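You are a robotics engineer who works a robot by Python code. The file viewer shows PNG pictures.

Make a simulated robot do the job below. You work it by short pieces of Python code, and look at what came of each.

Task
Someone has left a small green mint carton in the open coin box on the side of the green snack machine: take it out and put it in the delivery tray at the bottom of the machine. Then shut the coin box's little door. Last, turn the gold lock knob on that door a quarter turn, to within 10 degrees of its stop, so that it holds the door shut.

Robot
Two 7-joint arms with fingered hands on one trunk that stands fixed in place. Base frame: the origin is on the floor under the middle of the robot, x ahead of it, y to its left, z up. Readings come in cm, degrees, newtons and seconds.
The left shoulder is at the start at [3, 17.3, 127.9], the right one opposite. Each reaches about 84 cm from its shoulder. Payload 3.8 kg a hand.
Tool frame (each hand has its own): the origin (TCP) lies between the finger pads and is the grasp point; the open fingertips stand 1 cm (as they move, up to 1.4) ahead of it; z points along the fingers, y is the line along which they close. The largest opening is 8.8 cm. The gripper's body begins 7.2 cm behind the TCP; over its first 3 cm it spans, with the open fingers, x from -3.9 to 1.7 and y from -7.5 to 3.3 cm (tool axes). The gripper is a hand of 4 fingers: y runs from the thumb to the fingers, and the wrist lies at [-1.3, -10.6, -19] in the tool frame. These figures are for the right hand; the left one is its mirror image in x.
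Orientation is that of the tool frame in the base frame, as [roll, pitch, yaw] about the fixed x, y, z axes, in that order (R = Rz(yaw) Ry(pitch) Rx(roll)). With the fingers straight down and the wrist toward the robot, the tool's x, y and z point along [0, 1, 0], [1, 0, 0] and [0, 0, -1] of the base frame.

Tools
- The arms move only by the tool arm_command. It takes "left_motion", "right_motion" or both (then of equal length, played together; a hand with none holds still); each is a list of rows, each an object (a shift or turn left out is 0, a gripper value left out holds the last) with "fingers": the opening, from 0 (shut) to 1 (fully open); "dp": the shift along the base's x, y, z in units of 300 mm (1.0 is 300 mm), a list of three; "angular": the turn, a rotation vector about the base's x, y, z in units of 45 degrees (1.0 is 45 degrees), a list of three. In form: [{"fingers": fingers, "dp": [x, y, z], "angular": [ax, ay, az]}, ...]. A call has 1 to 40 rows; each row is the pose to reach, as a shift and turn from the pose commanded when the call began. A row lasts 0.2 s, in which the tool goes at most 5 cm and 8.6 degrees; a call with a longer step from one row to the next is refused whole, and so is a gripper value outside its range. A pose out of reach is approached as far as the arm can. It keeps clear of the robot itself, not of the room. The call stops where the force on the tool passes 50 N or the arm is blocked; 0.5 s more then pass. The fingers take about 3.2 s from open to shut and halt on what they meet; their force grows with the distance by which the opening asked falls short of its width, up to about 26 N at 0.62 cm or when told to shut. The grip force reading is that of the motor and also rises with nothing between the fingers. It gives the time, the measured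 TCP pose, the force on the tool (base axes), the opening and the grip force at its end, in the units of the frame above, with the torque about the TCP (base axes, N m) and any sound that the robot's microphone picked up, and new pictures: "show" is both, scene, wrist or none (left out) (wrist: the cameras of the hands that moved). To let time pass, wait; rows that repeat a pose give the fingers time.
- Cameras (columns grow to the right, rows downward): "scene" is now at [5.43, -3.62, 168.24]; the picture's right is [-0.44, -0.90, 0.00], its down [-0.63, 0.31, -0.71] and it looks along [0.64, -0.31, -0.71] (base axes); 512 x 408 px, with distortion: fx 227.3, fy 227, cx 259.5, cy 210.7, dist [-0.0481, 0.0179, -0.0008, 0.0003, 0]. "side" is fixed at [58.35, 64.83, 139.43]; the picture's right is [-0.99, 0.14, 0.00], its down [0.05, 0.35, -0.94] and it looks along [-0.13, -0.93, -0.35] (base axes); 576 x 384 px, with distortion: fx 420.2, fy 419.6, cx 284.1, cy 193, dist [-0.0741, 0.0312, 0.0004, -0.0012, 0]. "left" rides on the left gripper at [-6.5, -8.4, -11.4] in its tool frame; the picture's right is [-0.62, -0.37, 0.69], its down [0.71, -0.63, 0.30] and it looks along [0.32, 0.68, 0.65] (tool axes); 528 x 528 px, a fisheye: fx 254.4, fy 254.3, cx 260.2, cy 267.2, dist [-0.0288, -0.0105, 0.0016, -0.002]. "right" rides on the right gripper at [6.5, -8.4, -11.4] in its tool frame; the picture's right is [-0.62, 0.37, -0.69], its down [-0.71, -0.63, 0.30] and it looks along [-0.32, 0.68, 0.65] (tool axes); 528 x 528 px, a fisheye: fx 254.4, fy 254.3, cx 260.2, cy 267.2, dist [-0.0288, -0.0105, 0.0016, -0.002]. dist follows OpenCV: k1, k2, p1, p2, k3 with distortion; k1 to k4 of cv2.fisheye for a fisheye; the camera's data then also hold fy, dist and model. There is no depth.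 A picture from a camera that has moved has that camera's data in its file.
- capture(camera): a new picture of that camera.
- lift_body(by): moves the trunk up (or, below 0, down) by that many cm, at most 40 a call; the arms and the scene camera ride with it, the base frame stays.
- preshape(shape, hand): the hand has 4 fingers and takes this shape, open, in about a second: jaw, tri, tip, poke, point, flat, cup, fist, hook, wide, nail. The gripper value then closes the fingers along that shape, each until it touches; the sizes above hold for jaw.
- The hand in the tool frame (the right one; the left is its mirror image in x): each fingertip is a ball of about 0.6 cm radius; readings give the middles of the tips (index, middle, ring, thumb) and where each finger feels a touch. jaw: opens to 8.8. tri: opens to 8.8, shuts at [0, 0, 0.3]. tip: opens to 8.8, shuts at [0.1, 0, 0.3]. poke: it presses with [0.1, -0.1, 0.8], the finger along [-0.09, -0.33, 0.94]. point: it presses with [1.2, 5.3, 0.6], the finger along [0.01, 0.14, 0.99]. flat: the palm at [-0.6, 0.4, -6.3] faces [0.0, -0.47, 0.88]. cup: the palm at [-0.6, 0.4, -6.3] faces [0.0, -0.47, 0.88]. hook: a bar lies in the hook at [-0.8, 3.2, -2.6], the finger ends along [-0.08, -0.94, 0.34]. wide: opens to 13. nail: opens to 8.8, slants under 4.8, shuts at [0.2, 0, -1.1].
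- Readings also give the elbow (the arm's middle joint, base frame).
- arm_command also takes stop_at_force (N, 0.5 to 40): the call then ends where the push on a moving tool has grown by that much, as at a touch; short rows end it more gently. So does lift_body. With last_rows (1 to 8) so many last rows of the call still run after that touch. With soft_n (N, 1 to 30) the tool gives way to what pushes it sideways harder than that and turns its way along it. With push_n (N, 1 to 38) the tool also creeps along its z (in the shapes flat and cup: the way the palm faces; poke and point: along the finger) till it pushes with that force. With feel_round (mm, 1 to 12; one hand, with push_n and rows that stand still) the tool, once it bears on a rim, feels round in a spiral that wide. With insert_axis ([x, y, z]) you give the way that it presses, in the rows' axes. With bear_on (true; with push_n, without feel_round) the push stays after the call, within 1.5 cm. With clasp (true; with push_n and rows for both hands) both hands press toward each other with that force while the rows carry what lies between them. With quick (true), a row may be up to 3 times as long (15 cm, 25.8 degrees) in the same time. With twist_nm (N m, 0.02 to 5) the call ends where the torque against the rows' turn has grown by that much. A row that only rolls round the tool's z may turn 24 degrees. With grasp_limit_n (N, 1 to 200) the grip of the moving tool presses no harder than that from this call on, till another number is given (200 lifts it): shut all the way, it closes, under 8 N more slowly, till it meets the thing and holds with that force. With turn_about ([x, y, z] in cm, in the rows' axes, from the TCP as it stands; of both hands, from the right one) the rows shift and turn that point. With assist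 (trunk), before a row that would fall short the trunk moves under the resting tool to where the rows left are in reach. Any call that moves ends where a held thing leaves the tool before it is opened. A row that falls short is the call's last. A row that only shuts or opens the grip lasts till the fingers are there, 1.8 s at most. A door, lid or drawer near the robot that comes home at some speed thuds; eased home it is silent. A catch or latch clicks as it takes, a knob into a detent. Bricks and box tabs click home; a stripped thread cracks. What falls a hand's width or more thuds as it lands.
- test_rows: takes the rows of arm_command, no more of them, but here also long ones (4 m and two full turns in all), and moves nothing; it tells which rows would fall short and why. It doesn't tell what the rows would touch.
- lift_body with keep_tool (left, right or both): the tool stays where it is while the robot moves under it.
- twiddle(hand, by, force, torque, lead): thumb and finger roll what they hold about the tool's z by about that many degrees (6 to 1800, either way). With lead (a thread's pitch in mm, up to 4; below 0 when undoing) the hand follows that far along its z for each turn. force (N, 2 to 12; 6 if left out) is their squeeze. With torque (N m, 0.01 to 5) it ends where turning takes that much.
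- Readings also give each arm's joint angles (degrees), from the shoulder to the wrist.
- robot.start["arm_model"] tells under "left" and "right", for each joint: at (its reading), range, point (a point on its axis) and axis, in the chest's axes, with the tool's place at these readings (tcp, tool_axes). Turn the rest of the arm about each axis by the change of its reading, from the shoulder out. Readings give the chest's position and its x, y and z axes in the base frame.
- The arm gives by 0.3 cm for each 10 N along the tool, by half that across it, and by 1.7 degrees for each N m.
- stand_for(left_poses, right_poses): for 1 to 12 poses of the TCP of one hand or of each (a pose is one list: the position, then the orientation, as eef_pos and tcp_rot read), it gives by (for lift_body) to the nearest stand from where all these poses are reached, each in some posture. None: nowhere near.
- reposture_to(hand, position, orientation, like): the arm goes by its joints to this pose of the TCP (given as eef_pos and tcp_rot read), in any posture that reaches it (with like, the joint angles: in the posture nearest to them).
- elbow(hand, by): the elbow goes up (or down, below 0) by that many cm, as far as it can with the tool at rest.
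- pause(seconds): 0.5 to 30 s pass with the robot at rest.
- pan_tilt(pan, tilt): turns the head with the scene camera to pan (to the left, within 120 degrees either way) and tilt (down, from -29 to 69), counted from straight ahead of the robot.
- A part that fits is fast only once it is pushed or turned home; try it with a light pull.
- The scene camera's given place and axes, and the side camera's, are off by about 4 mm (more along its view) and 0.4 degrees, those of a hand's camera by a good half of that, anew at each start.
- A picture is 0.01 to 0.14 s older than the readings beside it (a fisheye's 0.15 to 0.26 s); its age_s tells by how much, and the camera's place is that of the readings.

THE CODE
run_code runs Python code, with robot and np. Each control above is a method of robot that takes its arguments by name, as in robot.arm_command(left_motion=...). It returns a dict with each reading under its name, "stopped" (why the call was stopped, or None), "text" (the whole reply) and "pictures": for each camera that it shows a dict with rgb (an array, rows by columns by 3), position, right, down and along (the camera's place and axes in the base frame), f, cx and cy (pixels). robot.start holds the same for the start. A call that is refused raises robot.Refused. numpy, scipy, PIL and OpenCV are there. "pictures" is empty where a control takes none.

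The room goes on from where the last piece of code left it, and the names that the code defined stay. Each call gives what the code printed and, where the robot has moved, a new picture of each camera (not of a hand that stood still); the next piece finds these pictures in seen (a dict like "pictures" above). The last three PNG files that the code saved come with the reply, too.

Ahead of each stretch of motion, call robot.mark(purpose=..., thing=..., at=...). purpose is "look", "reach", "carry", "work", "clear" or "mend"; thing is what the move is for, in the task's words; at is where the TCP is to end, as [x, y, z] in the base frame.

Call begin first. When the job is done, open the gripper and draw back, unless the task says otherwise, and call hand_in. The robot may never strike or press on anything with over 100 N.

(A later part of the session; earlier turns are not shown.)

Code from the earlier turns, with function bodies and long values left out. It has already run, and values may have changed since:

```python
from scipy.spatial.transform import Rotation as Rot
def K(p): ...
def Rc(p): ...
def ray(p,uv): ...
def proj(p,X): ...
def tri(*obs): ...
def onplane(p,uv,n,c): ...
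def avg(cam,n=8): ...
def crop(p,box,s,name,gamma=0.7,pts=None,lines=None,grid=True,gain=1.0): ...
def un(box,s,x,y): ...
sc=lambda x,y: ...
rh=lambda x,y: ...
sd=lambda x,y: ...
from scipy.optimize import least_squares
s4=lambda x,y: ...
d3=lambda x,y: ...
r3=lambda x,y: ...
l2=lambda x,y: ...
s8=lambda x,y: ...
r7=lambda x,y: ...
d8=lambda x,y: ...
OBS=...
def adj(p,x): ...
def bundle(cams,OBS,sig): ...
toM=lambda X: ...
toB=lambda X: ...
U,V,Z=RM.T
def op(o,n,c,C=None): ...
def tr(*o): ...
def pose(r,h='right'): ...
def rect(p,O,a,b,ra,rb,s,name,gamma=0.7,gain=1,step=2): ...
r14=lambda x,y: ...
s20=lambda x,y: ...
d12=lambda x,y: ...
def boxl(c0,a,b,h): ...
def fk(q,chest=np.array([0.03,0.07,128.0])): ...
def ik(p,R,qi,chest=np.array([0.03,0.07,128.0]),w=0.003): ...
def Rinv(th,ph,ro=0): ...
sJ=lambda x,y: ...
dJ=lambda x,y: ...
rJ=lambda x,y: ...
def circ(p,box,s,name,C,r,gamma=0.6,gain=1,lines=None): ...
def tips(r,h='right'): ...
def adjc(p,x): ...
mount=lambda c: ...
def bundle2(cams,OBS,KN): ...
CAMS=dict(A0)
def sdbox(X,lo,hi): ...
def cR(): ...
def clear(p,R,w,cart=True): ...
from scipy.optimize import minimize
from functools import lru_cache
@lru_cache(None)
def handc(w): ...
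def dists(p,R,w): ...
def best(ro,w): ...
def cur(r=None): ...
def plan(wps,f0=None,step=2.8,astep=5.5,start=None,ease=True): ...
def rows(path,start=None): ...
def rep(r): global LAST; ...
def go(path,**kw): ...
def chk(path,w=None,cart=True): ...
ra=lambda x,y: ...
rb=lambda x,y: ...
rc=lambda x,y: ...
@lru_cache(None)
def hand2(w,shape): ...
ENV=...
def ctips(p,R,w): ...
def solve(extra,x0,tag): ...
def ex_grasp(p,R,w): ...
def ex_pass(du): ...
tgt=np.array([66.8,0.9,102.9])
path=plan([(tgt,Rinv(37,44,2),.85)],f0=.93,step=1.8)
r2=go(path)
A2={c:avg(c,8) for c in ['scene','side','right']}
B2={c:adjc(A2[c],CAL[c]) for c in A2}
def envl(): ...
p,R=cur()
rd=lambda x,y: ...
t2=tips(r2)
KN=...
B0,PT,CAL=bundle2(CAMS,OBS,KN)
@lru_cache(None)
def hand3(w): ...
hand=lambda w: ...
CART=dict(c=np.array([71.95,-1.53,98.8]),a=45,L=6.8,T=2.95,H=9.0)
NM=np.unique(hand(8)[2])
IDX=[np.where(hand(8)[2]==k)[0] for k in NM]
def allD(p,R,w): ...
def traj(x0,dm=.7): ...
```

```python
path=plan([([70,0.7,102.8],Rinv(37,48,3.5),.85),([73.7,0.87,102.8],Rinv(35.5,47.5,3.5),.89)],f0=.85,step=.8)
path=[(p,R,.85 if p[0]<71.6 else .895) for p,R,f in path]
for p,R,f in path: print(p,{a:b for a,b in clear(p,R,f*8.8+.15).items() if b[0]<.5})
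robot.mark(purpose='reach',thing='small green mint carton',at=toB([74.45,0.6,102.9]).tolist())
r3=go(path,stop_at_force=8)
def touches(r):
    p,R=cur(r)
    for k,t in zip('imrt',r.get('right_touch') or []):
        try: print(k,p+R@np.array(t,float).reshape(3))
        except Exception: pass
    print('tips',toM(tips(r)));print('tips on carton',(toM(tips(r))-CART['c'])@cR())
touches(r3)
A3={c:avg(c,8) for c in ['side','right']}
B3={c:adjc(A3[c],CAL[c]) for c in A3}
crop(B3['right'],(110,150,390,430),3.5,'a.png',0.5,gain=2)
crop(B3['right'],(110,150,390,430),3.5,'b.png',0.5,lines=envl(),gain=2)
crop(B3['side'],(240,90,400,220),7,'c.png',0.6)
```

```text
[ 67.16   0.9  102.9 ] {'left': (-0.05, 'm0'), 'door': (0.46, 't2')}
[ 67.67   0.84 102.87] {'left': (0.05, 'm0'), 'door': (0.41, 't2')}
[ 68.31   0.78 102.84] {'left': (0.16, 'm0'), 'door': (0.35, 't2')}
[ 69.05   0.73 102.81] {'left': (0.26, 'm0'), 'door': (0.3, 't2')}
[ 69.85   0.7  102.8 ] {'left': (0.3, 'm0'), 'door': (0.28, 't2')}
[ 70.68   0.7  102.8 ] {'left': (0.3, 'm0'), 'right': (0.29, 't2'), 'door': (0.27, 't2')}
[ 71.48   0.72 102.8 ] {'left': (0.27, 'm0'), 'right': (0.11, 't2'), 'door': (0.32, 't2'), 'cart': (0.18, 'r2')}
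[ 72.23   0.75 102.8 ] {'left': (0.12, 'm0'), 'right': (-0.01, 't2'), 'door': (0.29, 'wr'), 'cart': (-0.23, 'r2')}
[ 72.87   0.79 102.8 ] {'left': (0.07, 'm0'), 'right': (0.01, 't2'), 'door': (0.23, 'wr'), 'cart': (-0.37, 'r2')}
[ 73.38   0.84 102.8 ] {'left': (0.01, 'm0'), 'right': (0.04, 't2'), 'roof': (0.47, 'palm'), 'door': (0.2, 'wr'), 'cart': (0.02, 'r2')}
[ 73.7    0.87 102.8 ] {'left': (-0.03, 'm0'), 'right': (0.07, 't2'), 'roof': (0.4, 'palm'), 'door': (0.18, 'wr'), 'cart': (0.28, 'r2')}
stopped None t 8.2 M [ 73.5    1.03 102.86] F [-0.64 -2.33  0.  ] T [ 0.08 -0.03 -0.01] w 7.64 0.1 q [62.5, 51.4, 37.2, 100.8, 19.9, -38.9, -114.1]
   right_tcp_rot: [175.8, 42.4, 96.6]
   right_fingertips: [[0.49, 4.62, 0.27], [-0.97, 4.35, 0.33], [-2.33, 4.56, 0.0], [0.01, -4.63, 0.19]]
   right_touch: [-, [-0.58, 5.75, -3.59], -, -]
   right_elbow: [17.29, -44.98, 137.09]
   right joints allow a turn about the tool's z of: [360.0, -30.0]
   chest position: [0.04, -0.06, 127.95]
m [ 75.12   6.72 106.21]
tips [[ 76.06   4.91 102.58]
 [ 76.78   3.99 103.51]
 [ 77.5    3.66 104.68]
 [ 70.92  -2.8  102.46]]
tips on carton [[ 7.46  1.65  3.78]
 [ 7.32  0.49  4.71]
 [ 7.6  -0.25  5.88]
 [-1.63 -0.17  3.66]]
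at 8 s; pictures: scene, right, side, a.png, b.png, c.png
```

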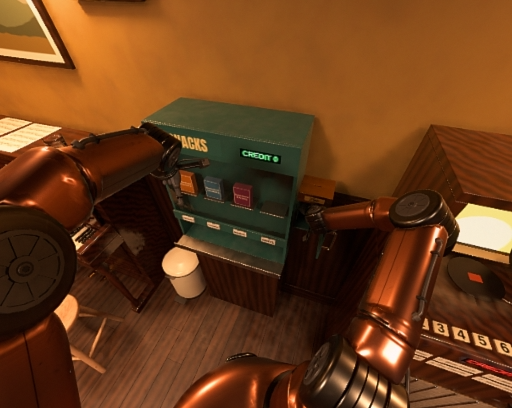

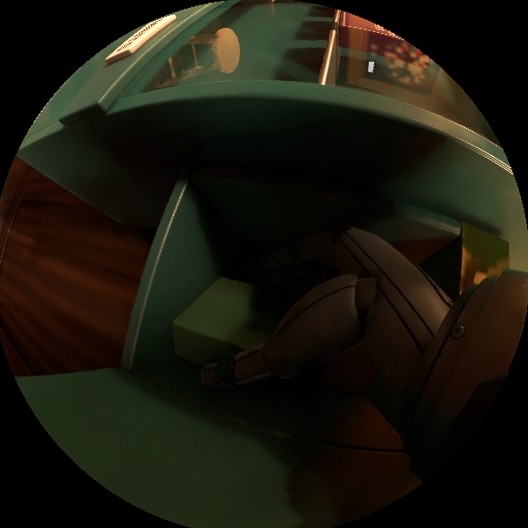

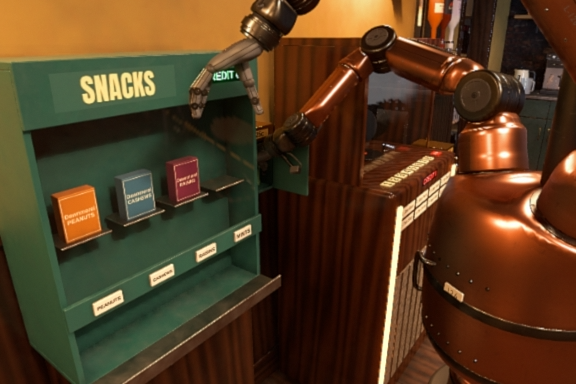

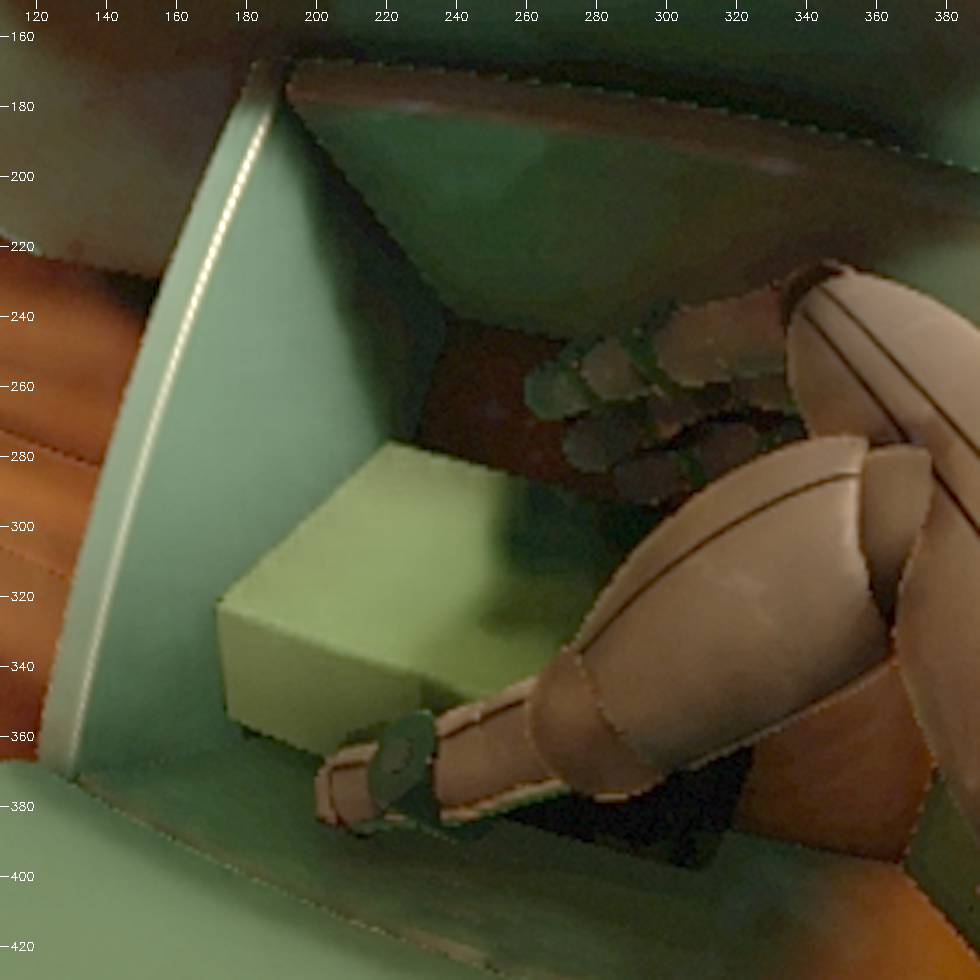

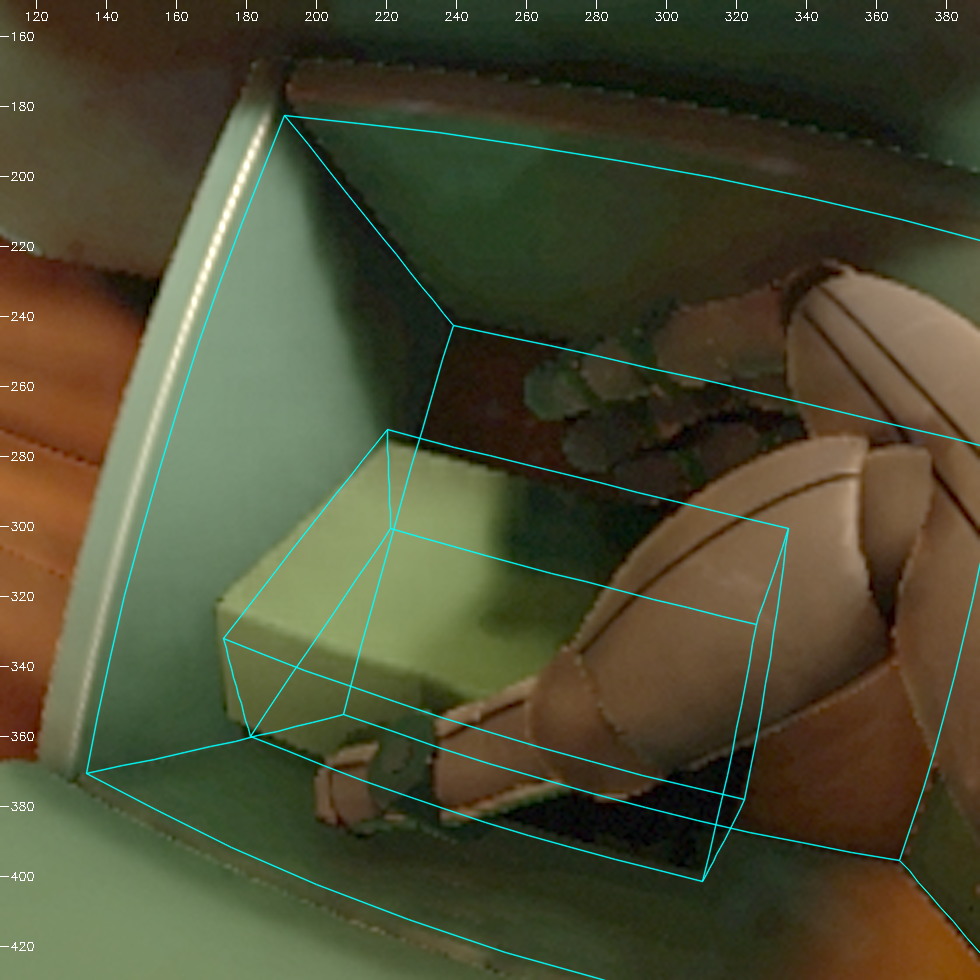

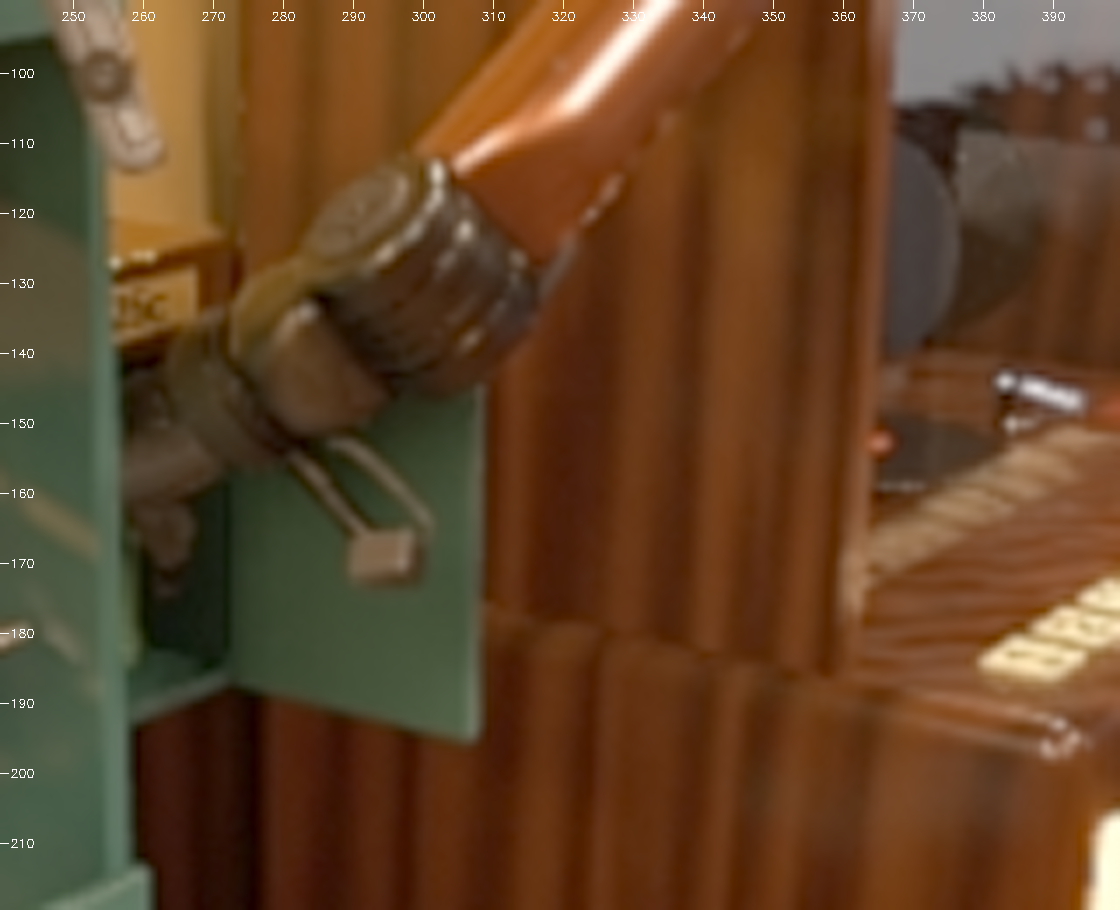

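```python
re=lambda x,y:('right',un((110,150),3.5,x,y))
for z in (98.7,98.8):
    a,b,c=[op(o,Z,z,B3) for o in (re(216,602),re(390,442),re(228,716))]
    print(a,b,c,np.linalg.norm(b-a),np.linalg.norm(c-a),np.degrees(np.arctan2(*(b-a)[1::-1])),np.degrees(np.arctan2(*(c-a)[1::-1])),'back',op(re(446,318),Z,z,B3),'FR',op(re(76,778),Z,z,B3),op(re(284,110),Z,z,B3))
def f(x):
    d=np.array([np.cos(x[2]),np.sin(x[2]),0]);e=np.array([d[1],-d[0],0]);c=np.array([x[0],x[1],x[3]])
    q=proj(B3['right'],toB([c,c+x[4]*d,c+x[5]*e]))
    return np.r_[(q-[re(216,602)[1],re(390,442)[1],re(228,716)[1]]).ravel(),(x[3]-98.75)/.04,(x[4]-6.8)/.1]
x=least_squares(f,[72,-1,.7,98.8,6.8,2.8]).x;print(x,np.degrees(x[2]))
CART=dict(c=np.array([x[0],x[1],x[3]]),a=np.degrees(x[2]),L=x[4],T=x[5],H=9.0)
touches(r3)
for th,ph,pp in [(38,43,[74.3,.55,102.9]),(39,42,[74.5,.45,102.9]),(40,42,[74.4,.4,102.9]),(40,45,[74.3,.55,102.9]),(38,38,[74.7,.4,102.9]),(41,39,[74.6,.25,102.9])]:
    R=Rinv(th,ph,3.5);print(th,ph,pp,{a:b for a,b in clear(np.array(pp),R,7.6).items() if b[0]<.5});print(ctips(np.array(pp),R,7.6).T.ravel())
```

```text
[71.57 -0.91 98.7 ] [77.45  3.1  98.7 ] [73.08 -3.14 98.7 ] 7.119380871502677 2.7005823711876777 34.215057503271034 -55.755231663399755 back [78.69  6.6  98.7 ] FR [68.62 -3.78 98.7 ] [68.78  6.69 98.7 ]
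[71.38 -0.88 98.8 ] [77.19  3.07 98.8 ] [72.88 -3.08 98.8 ] 7.022870176057071 2.6639731368377197 34.21505750327109 -55.75523166339967 back [78.42  6.52 98.8 ] FR [68.48 -3.71 98.8 ] [68.64  6.61 98.8 ]
[71.47 -0.88  0.61 98.76  6.86  2.71] 34.851547773275506
m [ 75.12   6.72 106.21]
tips [[ 76.06   4.91 102.58]
 [ 76.78   3.99 103.51]
 [ 77.5    3.66 104.68]
 [ 70.92  -2.8  102.46]]
tips on carton [[ 7.07  2.13  3.82]
 [ 7.15  0.97  4.75]
 [ 7.55  0.28  5.92]
 [-1.55 -1.26  3.7 ]]
38 43 [74.3, 0.55, 102.9] {'left': (0.15, 'i0'), 'right': (-0.0, 't2'), 'back': (0.21, 'r2'), 'door': (0.17, 'wr'), 'cart': (0.18, 'm2')}
[ 7.26  7.62  7.72 -1.02  0.89 -0.06 -0.79 -1.93  3.77  4.78  6.    3.65]
39 42 [74.5, 0.45, 102.9] {'left': (0.15, 'i0'), 'right': (-0.06, 't2'), 'back': (-0.01, 'r2'), 'door': (0.3, 'wr'), 'cart': (0.17, 'r1')}
[ 7.4   7.73  7.81 -0.94  0.61 -0.32 -1.04 -2.06  3.77  4.8   6.02  3.65]
40 42 [74.4, 0.4, 102.9] {'left': (0.15, 'i0'), 'right': (-0.06, 't2'), 'back': (0.06, 'r2'), 'cart': (0.06, 'r1')}
[ 7.31  7.62  7.7  -1.07  0.55 -0.39 -1.1  -1.97  3.77  4.8   6.02  3.65]
40 45 [74.3, 0.55, 102.9] {'left': (0.14, 'i0'), 'right': (0.09, 't2'), 'roof': (0.44, 'palm'), 'back': (0.09, 'r2'), 'cart': (0.11, 'r1')}
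[ 7.3   7.63  7.73 -1.07  0.77 -0.22 -1.   -1.78  3.78  4.75  5.94  3.64]
38 38 [74.7, 0.4, 102.9] {'left': (0.09, 'i0'), 'right': (-0.17, 't2'), 'back': (-0.07, 'r2'), 'door': (-0.01, 'wr'), 'cart': (0.06, 't1')}
[ 7.52  7.84  7.91 -0.77  0.48 -0.37 -1.   -2.3   3.77  4.86  6.14  3.66]
41 39 [74.6, 0.25, 102.9] {'left': (0.11, 'i0'), 'right': (-0.17, 't2'), 'back': (-0.11, 'r2'), 'cart': (-0.01, 'i2')}
[ 7.41  7.7   7.74 -1.02  0.21 -0.68 -1.34 -2.14  3.77  4.85  6.11  3.66]
at 8 s; pictures: none, as the robot has not moved
```

```python
ENV['left']=([68.7,6.68,98],[80,8,113]);ENV['right']=([68.7,-4.5,98],[80,-3.73,113]);ENV['back']=([78.8,-4.5,98],[80,8,113])
def ex(dm):
    def f(p,R,w):
        T=ctips(p,R,w); return [-T[1,1]-dm,T[3,1]+2.15,T[1,0]-CART['L'],-T[3,0],1.9-((T[1,2]+T[2,2])/2-T[3,2])]
    return f
for dm in (0,.2,.4,.6): solve(ex(dm),[4,4,0.3,74.3,.4,102,7.6,0],str(dm))
```

```text
jaw 0 [  3.64   3.86   0.41  74.39   0.57 104.     7.33   0.12] {'left': (0.12, 'i0'), 'right': (0.12, 't2'), 'roof': (0.12, 'palm'), 'back': (0.12, 'r2'), 'door': (0.21, 'wr'), 'cart': (0.12, 'm2')}
     tips L,d,h [ 7.21  7.55  7.63 -0.74  0.86 -0.   -0.65 -2.08  4.88  5.97  7.23  4.7 ]
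jaw 0.2 [  3.73   3.65   0.39  74.46   0.47 104.14   7.23   0.08] {'left': (0.08, 'i0'), 'right': (0.08, 't2'), 'roof': (0.18, 'palm'), 'back': (0.08, 'r2'), 'cart': (0.08, 'm2')}
     tips L,d,h [ 7.2   7.51  7.57 -0.72  0.63 -0.2  -0.8  -2.14  5.    6.12  7.4   4.86]
jaw 0.4 [  4.09   3.7    0.38  74.29   0.36 102.     7.59   0.01] {'left': (0.01, 'i0'), 'right': (0.01, 't2'), 'back': (0.01, 'r2'), 'cart': (0.01, 'i2')}
     tips L,d,h [ 7.22  7.49  7.51 -1.19  0.46 -0.4  -1.01 -1.9   2.89  4.    5.28  2.74]
jaw 0.6 [  4.45   3.65   0.36  74.12   0.22 101.     8.05  -0.08] {'left': (-0.08, 'i0'), 'right': (-0.08, 't2'), 'back': (-0.08, 'r2'), 'cart': (-0.08, 'r1')}
     tips L,d,h [ 7.28  7.5   7.49 -1.72  0.27 -0.6  -1.19 -1.63  1.93  3.04  4.34  1.79]
at 8 s; pictures: none, as the robot has not moved
```

```python
path=plan([([74.1,0.75,102.9],Rinv(37,43,3.5),.89),([74.35,0.35,103.0],Rinv(39.5,37,3.5),.85)],f0=.89,step=.4,astep=2.5)
path=[(p,R,.895 if i<len(path)/2 else .85) for i,(p,R,f) in enumerate(path)]
for p,R,f in path: print(p,{a:b for a,b in clear(p,R,f*8.8+.15).items() if b[0]<.3})
r4=go(path,stop_at_force=7,grasp_limit_n=9)
touches(r4)
A4={c:avg(c,8) for c in ['right']}
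B4={c:adjc(A4[c],CAL[c]) for c in A4}
crop(B4['right'],(110,150,390,430),3.5,'a.png',0.5,gain=2.5)
circ(B4['right'],(110,150,390,430),3.5,'b.png',tips(r4),.58,0.5,lines=envl(),gain=2.5)
```

```text
[ 73.69   0.96 102.87] {'left': (-0.1, 'm0'), 'right': (0.25, 't2'), 'cart': (0.26, 'r2')}
[ 73.97   0.84 102.88] {'left': (-0.02, 'm0'), 'right': (0.16, 't2'), 'back': (0.24, 'r2'), 'door': (0.16, 'wr')}
[ 74.15   0.7  102.91] {'left': (0.06, 'i0'), 'right': (0.05, 't2'), 'back': (0.07, 'r2'), 'door': (0.09, 'wr')}
[ 74.28   0.55 102.94] {'left': (0.07, 'i0'), 'right': (0.07, 't2'), 'back': (0.05, 'r2'), 'door': (0.16, 'wr'), 'cart': (0.17, 'm2')}
[ 74.34   0.43 102.98] {'left': (0.07, 'i0'), 'right': (-0.02, 't2'), 'back': (-0.01, 'r2'), 'cart': (0.14, 'r1')}
[ 74.35   0.35 103.  ] {'left': (0.07, 'i0'), 'right': (-0.08, 't2'), 'back': (-0.01, 'r2'), 'cart': (0.09, 'i2')}
stopped None t 9.6 M [ 74.35   0.64 103.03] F [-1.98  1.41 -0.6 ] T [-0.01 -0.03  0.01] w 7.34 0.0 q [58.9, 54.6, 34.6, 100.8, 16.0, -53.2, -113.9]
   right_tcp_rot: [174.3, 52.7, 91.0]
   right_fingertips: [[0.56, 4.36, 0.23], [-0.9, 4.44, 0.35], [-2.29, 4.22, -0.05], [0.07, -4.3, 0.32]]
   right_touch: [-, -, [-2.68, 4.5, 0.66], [-0.54, -4.71, 0.8]]
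   right_elbow: [19.15, -44.27, 135.4]
   right joints allow a turn about the tool's z of: [170.0, -40.0]
   chest position: [-0.09, -0.05, 127.97]
r [ 78.79   2.66 105.03]
t [ 72.1   -3.6  102.69]
tips [[ 77.01   4.12 102.71]
 [ 77.78   3.51 103.8 ]
 [ 77.99   2.95 105.14]
 [ 71.79  -2.8  102.52]]
tips on carton [[ 7.41  0.94  3.95]
 [ 7.69  0.    5.04]
 [ 7.54 -0.58  6.38]
 [-0.83 -1.76  3.76]]
at 10 s; pictures: scene, right, side, a.png, b.png
```

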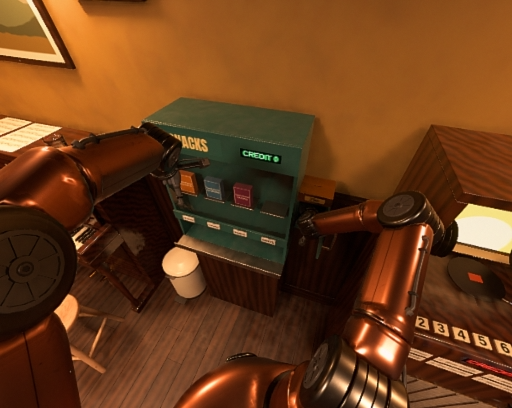

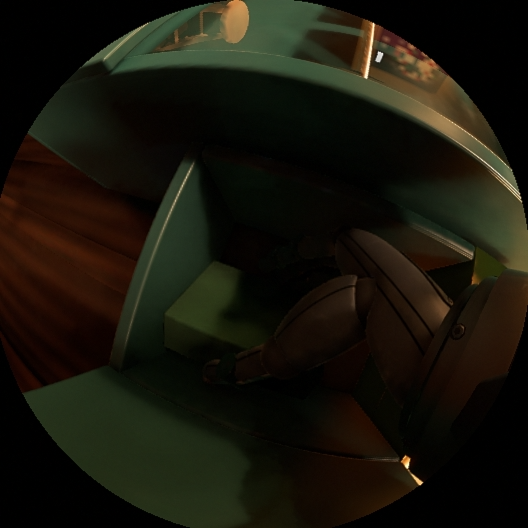

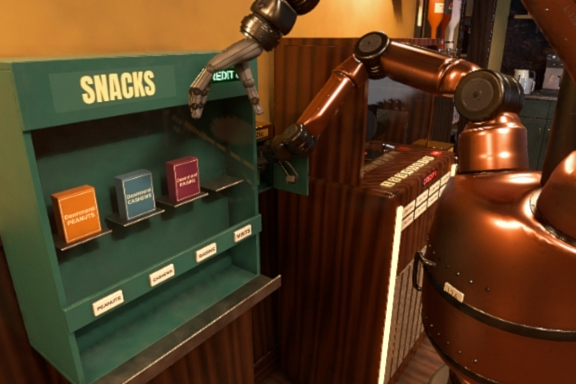

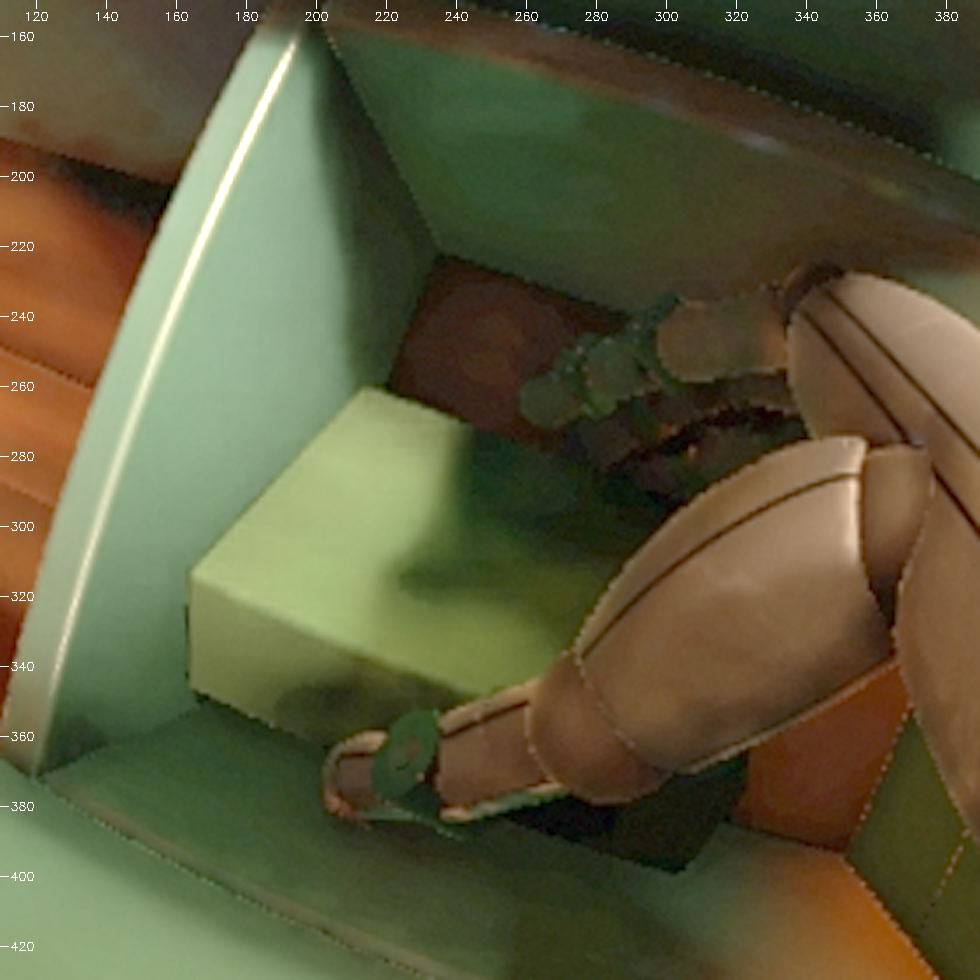

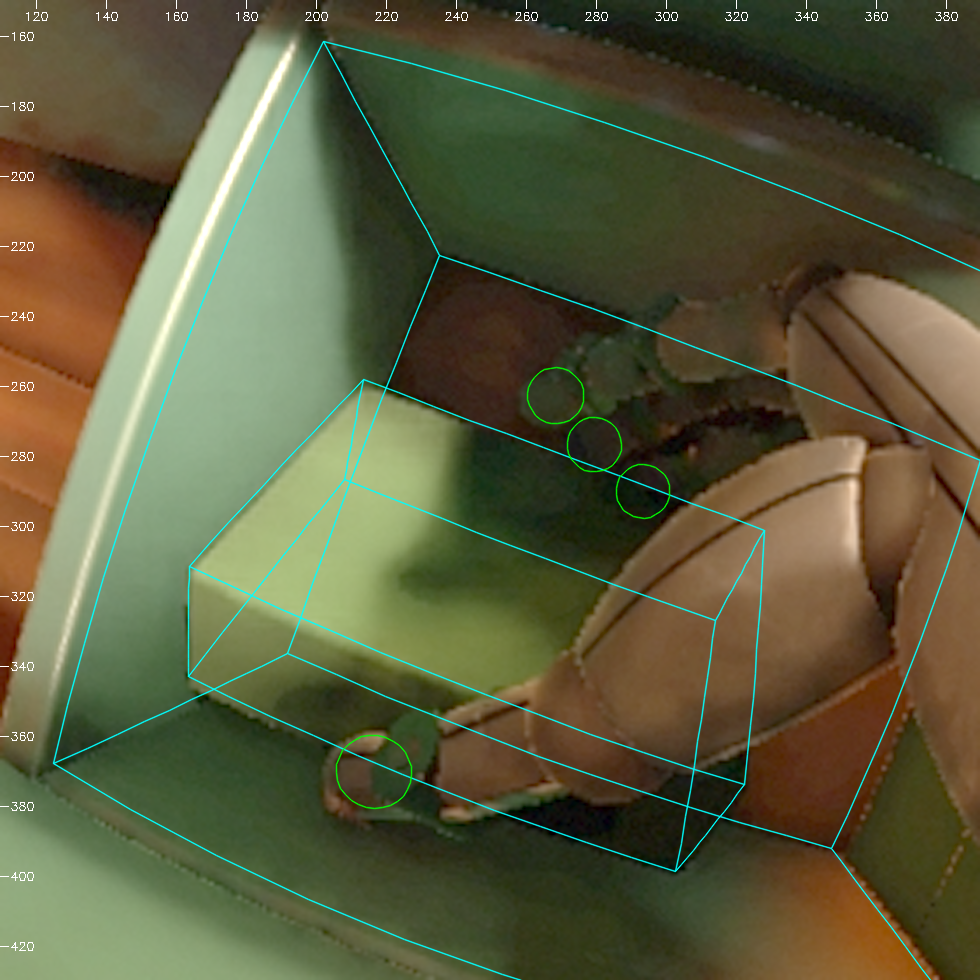

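```python
p,R=cur()
path=[(p+[0,-.2,0],R,.85),(p+[-.03,-.4,0],R,.81),(p+[-.03,-.4,0],R,.71),(p+[-.03,-.4,0],R,.71)]
r5=go(path,grasp_limit_n=9)
touches(r5)
A5={c:avg(c,8) for c in ['right']}
B5={c:adjc(A5[c],CAL[c]) for c in A5}
crop(B5['right'],(110,150,390,430),3.5,'a.png',0.5,gain=2.5)
circ(B5['right'],(110,150,390,430),3.5,'b.png',tips(r5),.58,0.5,lines=envl(),gain=2.5)
```

```text
stopped None t 10.7 M [ 74.24   0.18 103.05] F [-1.2   1.48  0.8 ] T [ 0.01  0.03 -0.05] w 7.01 8.6 q [60.2, 54.7, 35.8, 101.2, 15.5, -53.5, -114.5]
   right_tcp_rot: [173.8, 52.8, 90.5]
   right_mean force: [0.19, 2.63, 0.08]
   right_fingertips: [[0.47, 3.77, 0.39], [-0.92, 4.22, 0.31], [-2.29, 4.11, -0.08], [0.15, -3.79, 0.31]]
   right_touch: [[0.2, 3.67, 0.76], [-0.87, 3.78, 0.26], [-2.3, 3.75, -0.11], [-0.02, -3.62, 0.43]]
   right_elbow: [18.76, -44.83, 134.91]
   right joints allow a turn about the tool's z of: [360.0, -40.0]
   chest position: [-0.01, 0.06, 127.91]
i [ 76.97   2.72 102.67]
m [ 77.18   2.59 103.83]
r [ 77.54   2.14 105.19]
t [ 72.22  -2.82 102.57]
tips [[ 76.68   3.09 102.69]
 [ 77.52   2.89 103.87]
 [ 77.79   2.41 105.19]
 [ 71.96  -2.82 102.5 ]]
tips on carton [[ 6.55  0.28  3.93]
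 [ 7.12 -0.36  5.11]
 [ 7.07 -0.91  6.43]
 [-0.7  -1.87  3.74]]
at 11 s; pictures: scene, right, side, a.png, b.png
```

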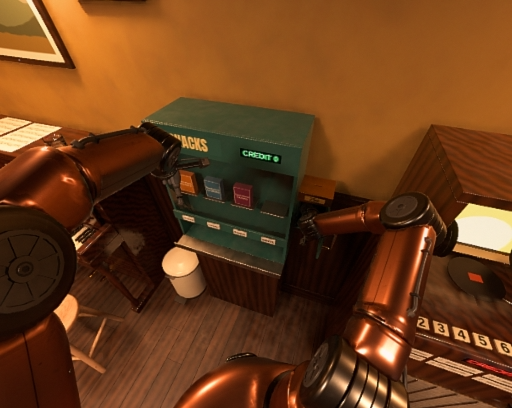

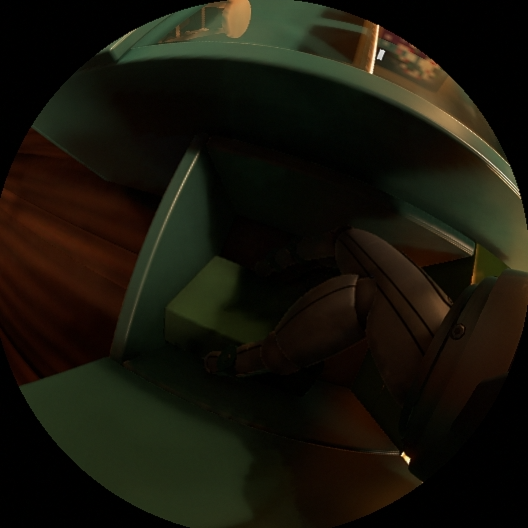

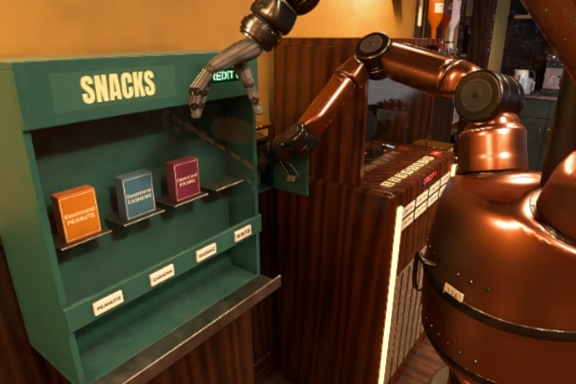

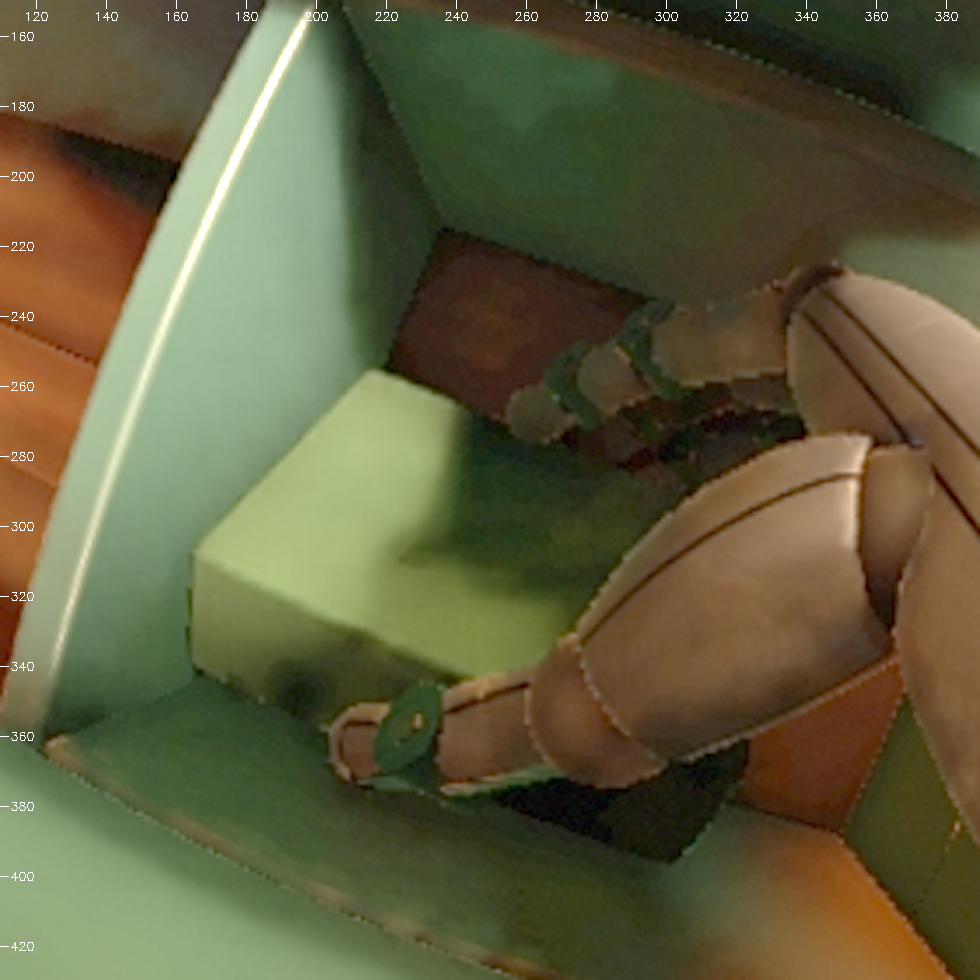

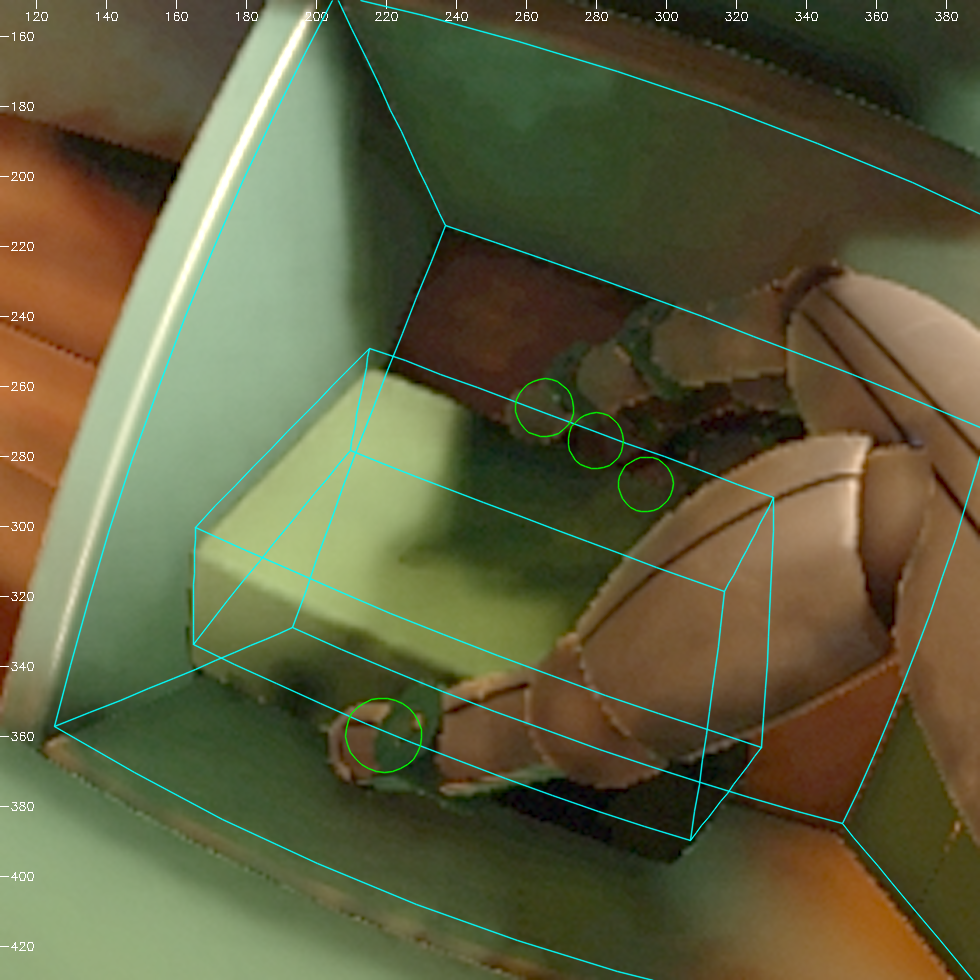

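```python
p5,R5=cur()
robot.mark(purpose='carry',thing='small green mint carton',at=toB([61.3,20,80.4]).tolist())
path=plan([(p5+[-.7,.3,.6],R5,None),(p5+[-3.2,.33,.9],R5,None)],step=.7)
r6=go(path,stop_at_force=8)
touches(r6)
A6={c:avg(c,8) for c in ['right','side']}
B6={c:adjc(A6[c],CAL[c]) for c in A6}
crop(B6['right'],(110,150,390,430),3.5,'a.png',0.5,gain=2.5)
crop(B6['side'],(240,90,400,220),7,'c.png',0.6)
```

```text
stopped None t 12.5 M [ 71.23   0.37 103.82] F [ 0.64  0.35 -0.1 ] T [-0.05  0.02  0.03] w 6.85 8.8 q [60.5, 51.8, 35.9, 109.1, 15.6, -58.5, -112.2]
   right_tcp_rot: [173.8, 52.8, 90.6]
   right_fingertips: [[0.4, 3.66, 0.38], [-0.92, 4.22, 0.31], [-2.29, 4.11, -0.08], [0.11, -3.8, 0.32]]
   right_touch: [[0.24, 3.49, 0.77], [-0.83, 3.82, 0.17], [-2.22, 3.7, -0.04], [0.05, -3.42, 0.31]]
   right_elbow: [18.23, -44.55, 136.84]
   right joints allow a turn about the tool's z of: [360.0, -40.0]
   chest position: [-0.02, 0.03, 127.91]
i [ 73.83   2.8  103.39]
m [ 74.12   2.89 104.63]
r [ 74.51   2.31 105.85]
t [ 69.24  -2.39 103.37]
tips [[ 73.62   3.18 103.51]
 [ 74.5    3.09 104.64]
 [ 74.77   2.61 105.96]
 [ 68.97  -2.66 103.29]]
tips on carton [[ 4.09  2.11  4.75]
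 [ 4.76  1.53  5.88]
 [ 4.71  0.98  7.2 ]
 [-3.06 -0.03  4.53]]
at 13 s; pictures: scene, right, side, a.png, c.png
```

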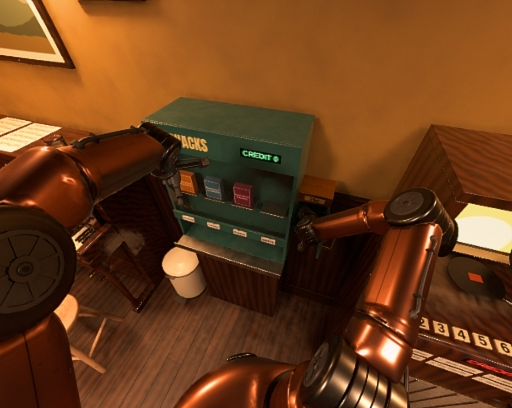

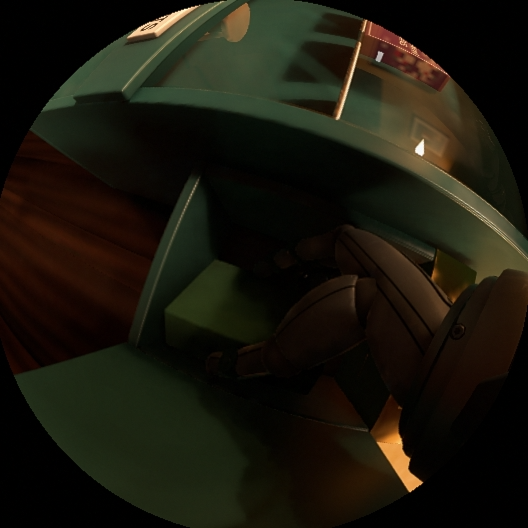

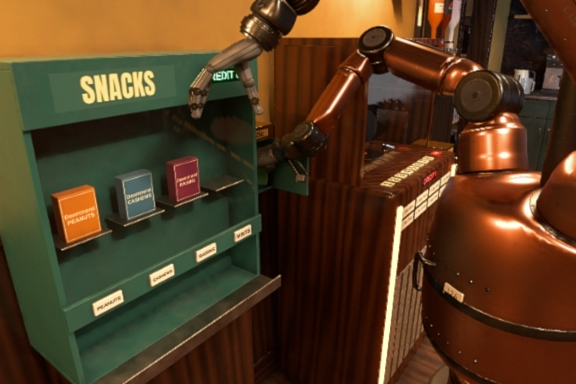

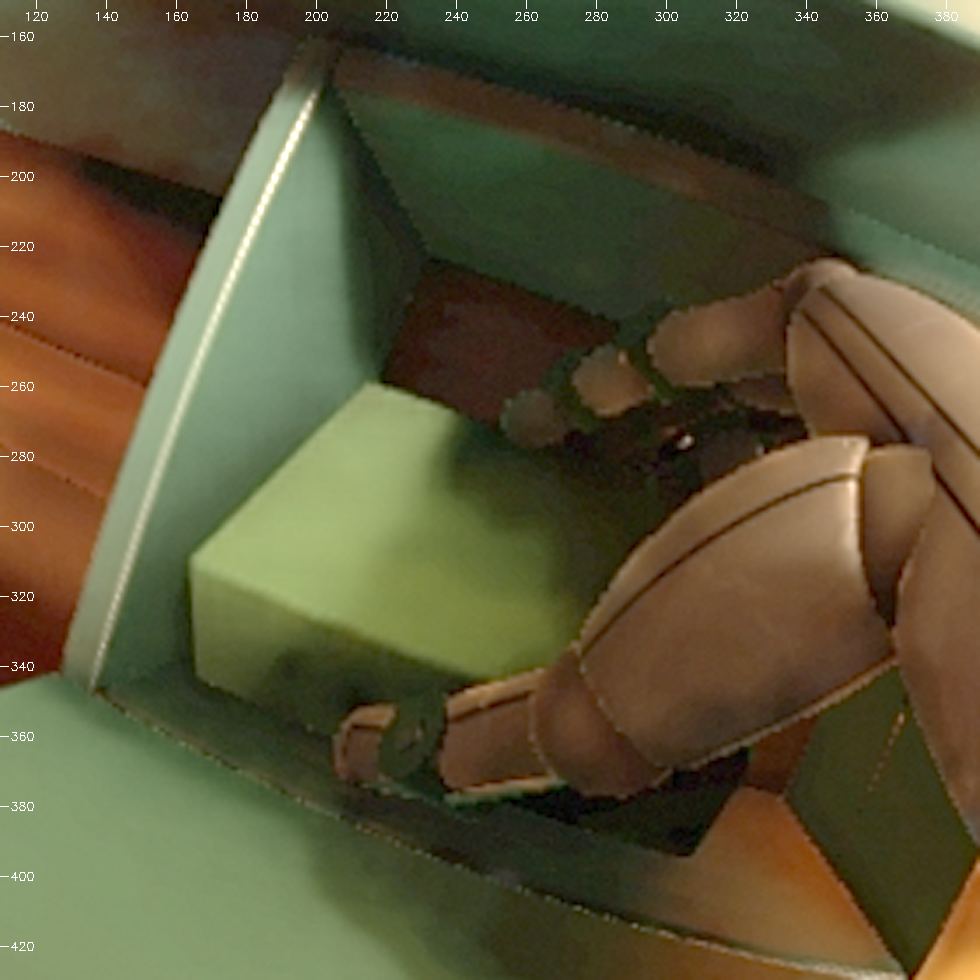

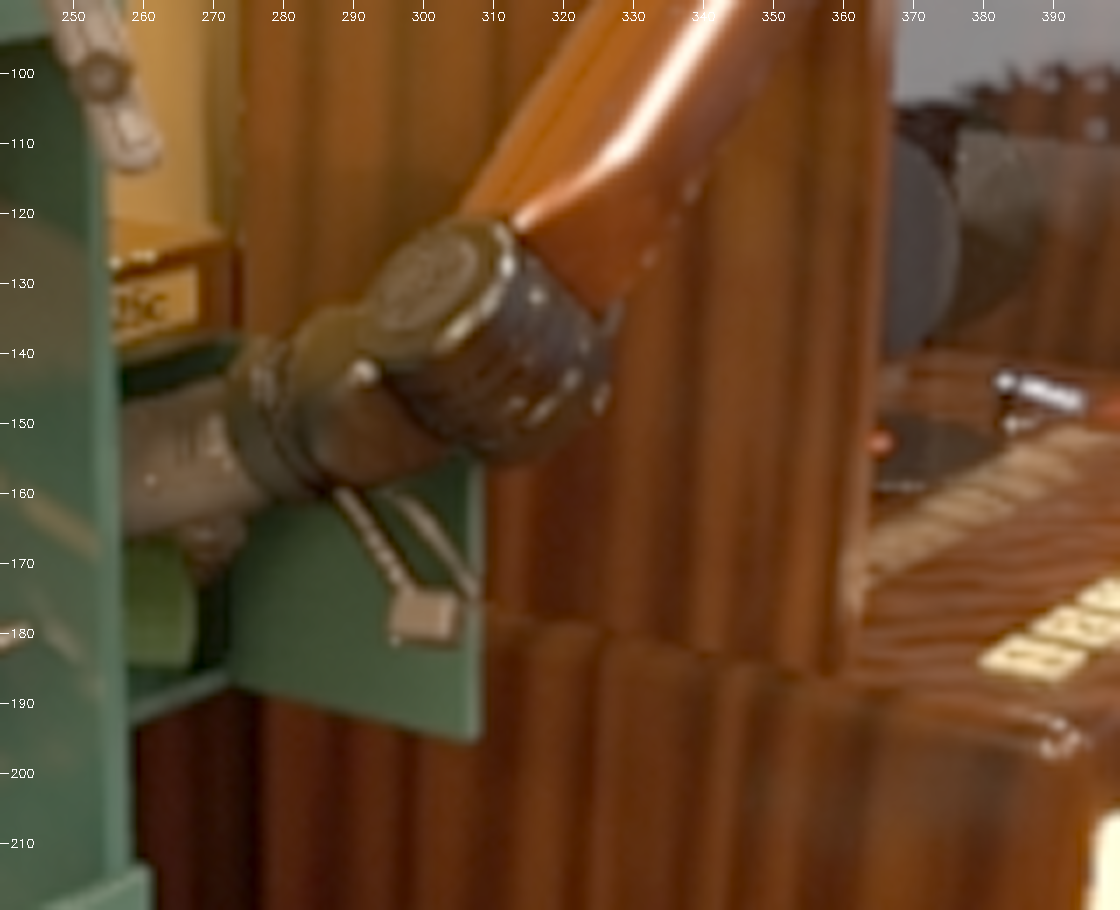

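```python
def cart_in_hand(r,Bc,obs,x0):
    p,R=cur(r)
    def f(x):
        Rk=Rot.from_rotvec(x[3:6]).as_matrix()
        X=np.array([p+R@(x[:3]+Rk@(np.array(k)*[6.86,-2.75,x[6]])) for k,_ in obs])
        return np.r_[(proj(Bc,toB(X))-[uv for _,uv in obs]).ravel(),(x[:3]-x0[:3])/.2,(x[3:6]-x0[3:6])/.1,(x[6]-9)/.2]
    s=least_squares(f,x0);print('res',s.fun[:2*len(obs)]);return s.x
x0=np.r_[R5.T@(CART['c']+[0,-.3,0]-p5),Rot.from_matrix(R5.T@cR()).as_rotvec(),9]
x5=cart_in_hand(r5,B5['right'],[((0,0,0),re(193,551)[1]),((1,0,0),re(372,368)[1]),((0,1,0),re(193,669)[1]),((0,1,1),re(675,863)[1])],x0)
x6=cart_in_hand(r6,B6['right'],[((0,0,0),re(189,562)[1]),((1,0,0),re(370,380)[1]),((0,1,0),re(197,680)[1]),((0,1,1),re(690,855)[1])],x5)
for r,x in ((r5,x5),(r6,x6)):
    p,R=cur(r);Rk=R@Rot.from_rotvec(x[3:6]).as_matrix();print(p+R@x[:3],Rot.from_matrix(Rk).as_euler('xyz',degrees=True),x[6])
ENV['lip']=([56.5,8,75.5],[57.2,62,78.5]);ENV['tray']=([56.5,8,75],[64,62,76.1]);ENV['strip']=([62.5,8,90],[64,62,95])
def place_pose(x,ctr,a):
    Rk=Rot.from_euler('z',a,degrees=True).as_matrix();R=Rk@Rot.from_rotvec(x[3:6]).as_matrix().T
    return np.array(ctr)-Rk@[3.43,-1.375,0]-R@x[:3],R
pP,RP=place_pose(x6,[61.5,19,76.1],88)
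print(pP,RP)
p6,R6=cur()
def slerp(Ra,Rb,t): return Rot.from_rotvec(t*Rot.from_matrix(Rb@Ra.T).as_rotvec()).as_matrix()@Ra
path=plan([([66,.6,104],R6,None),([60,1.2,103.8],slerp(R6,RP,.04),None),([54.5,3.5,102],slerp(R6,RP,.15),None),([54.5,12,94],slerp(R6,RP,.6),None),(pP+[-1,-.7,6.5],slerp(R6,RP,.97),None),(pP+[0,0,2],RP,None)],step=2.0,astep=5)
def cart_pts(p,R,x):
    g=np.array([[a,b,c] for a in (0,.5,1) for b in (0,1) for c in (0,.5,1)])*[6.86,-2.75,9]
    return p+(x[:3]+g@Rot.from_rotvec(x[3:6]).as_matrix().T)@R.T
for p,R,f in path:
    o=clear(p,R,6.8,False);k=min(o,key=lambda k:o[k][0]);X=cart_pts(p,R,x6);c={e:sdbox(X,*b).min() for e,b in ENV.items()};e=min(c,key=c.get);print(p,k,o[k],e,round(c[e],2))
print(robot.test_rows(right_motion=rows(path))['text'])
```

```text
res [-0.02  0.25 -0.14  0.11 -0.17 -0.62  0.24  0.1 ]
res [ 0.03 -0.14 -0.55  0.05  0.46 -0.51  0.07  0.4 ]
[71.51 -1.26 98.84] [-0.33 -0.92 34.65] 8.83291536024557
[68.48 -1.2  99.66] [-4.66 -1.43 34.51] 8.884373081247169
[60.71 18.86 80.15] [[-0.66 -0.24  0.71]
 [-0.11  0.97  0.22]
 [-0.74  0.06 -0.67]]
[ 70.53   0.39 103.86] door (0.32, 't2') right 0.28
[ 69.61   0.42 103.91] door (0.35, 't2') door 0.4
[ 68.49   0.46 103.96] door (0.39, 't2') door 0.45
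[ 67.19   0.53 103.99] door (0.46, 't2') door 0.51
[ 65.71   0.62 104.  ] door (0.55, 't2') door 0.6
[ 64.07   0.73 103.98] door (0.65, 't2') door 0.71
[ 62.29   0.89 103.92] door (0.78, 't2') door 0.86
[ 60.45   1.13 103.83] door (0.98, 't2') door 1.07
[ 58.4    1.54 103.59] door (1.35, 't2') door 1.47
[ 56.07   2.28 103.01] door (2.93, 't2') door 2.5
[ 54.58   3.23 102.22] door (4.49, 't2') door 4.02
[ 54.5    4.38 101.26] mach (4.9, 'r2') door 4.92
[54.5   5.89 99.92] mach (5.01, 'r2') strip 4.05
[54.5   7.63 98.32] mach (5.24, 'r2') strip 3.94
[54.5   9.41 96.62] mach (5.51, 'r2') strip 4.12
[54.5  11.08 94.96] strip (5.37, 'r2') strip 4.33
[54.56 12.49 93.49] strip (5.3, 'r2') strip 4.5
[55.21 13.88 92.17] strip (4.92, 'r2') strip 4.16
[56.3  15.21 90.93] strip (4.12, 'r2') strip 3.29
[57.51 16.38 89.73] strip (3.16, 'r2') strip 2.29
[58.6  17.29 88.53] strip (2.27, 'r2') strip 1.4
[59.41 17.93 87.33] strip (1.77, 'r2') strip 0.69
[59.88 18.29 86.13] mach (1.58, 't2') strip 0.27
[60.2  18.55 84.93] mach (1.21, 't2') strip 0.11
[60.44 18.73 83.82] mach (0.95, 't2') mach 0.46
[60.6  18.82 82.88] mach (0.77, 't2') mach 0.31
[60.71 18.86 82.15] mach (0.67, 't2') mach 0.21
every row is in reach
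right fingertips at the last pose, as now bent (base frame): [[58.1, -26.4, 81.8], [59.0, -26.5, 83.0], [59.6, -27.0, 84.2], [54.4, -32.9, 81.7]]
at 13 s; pictures: scene, side
```

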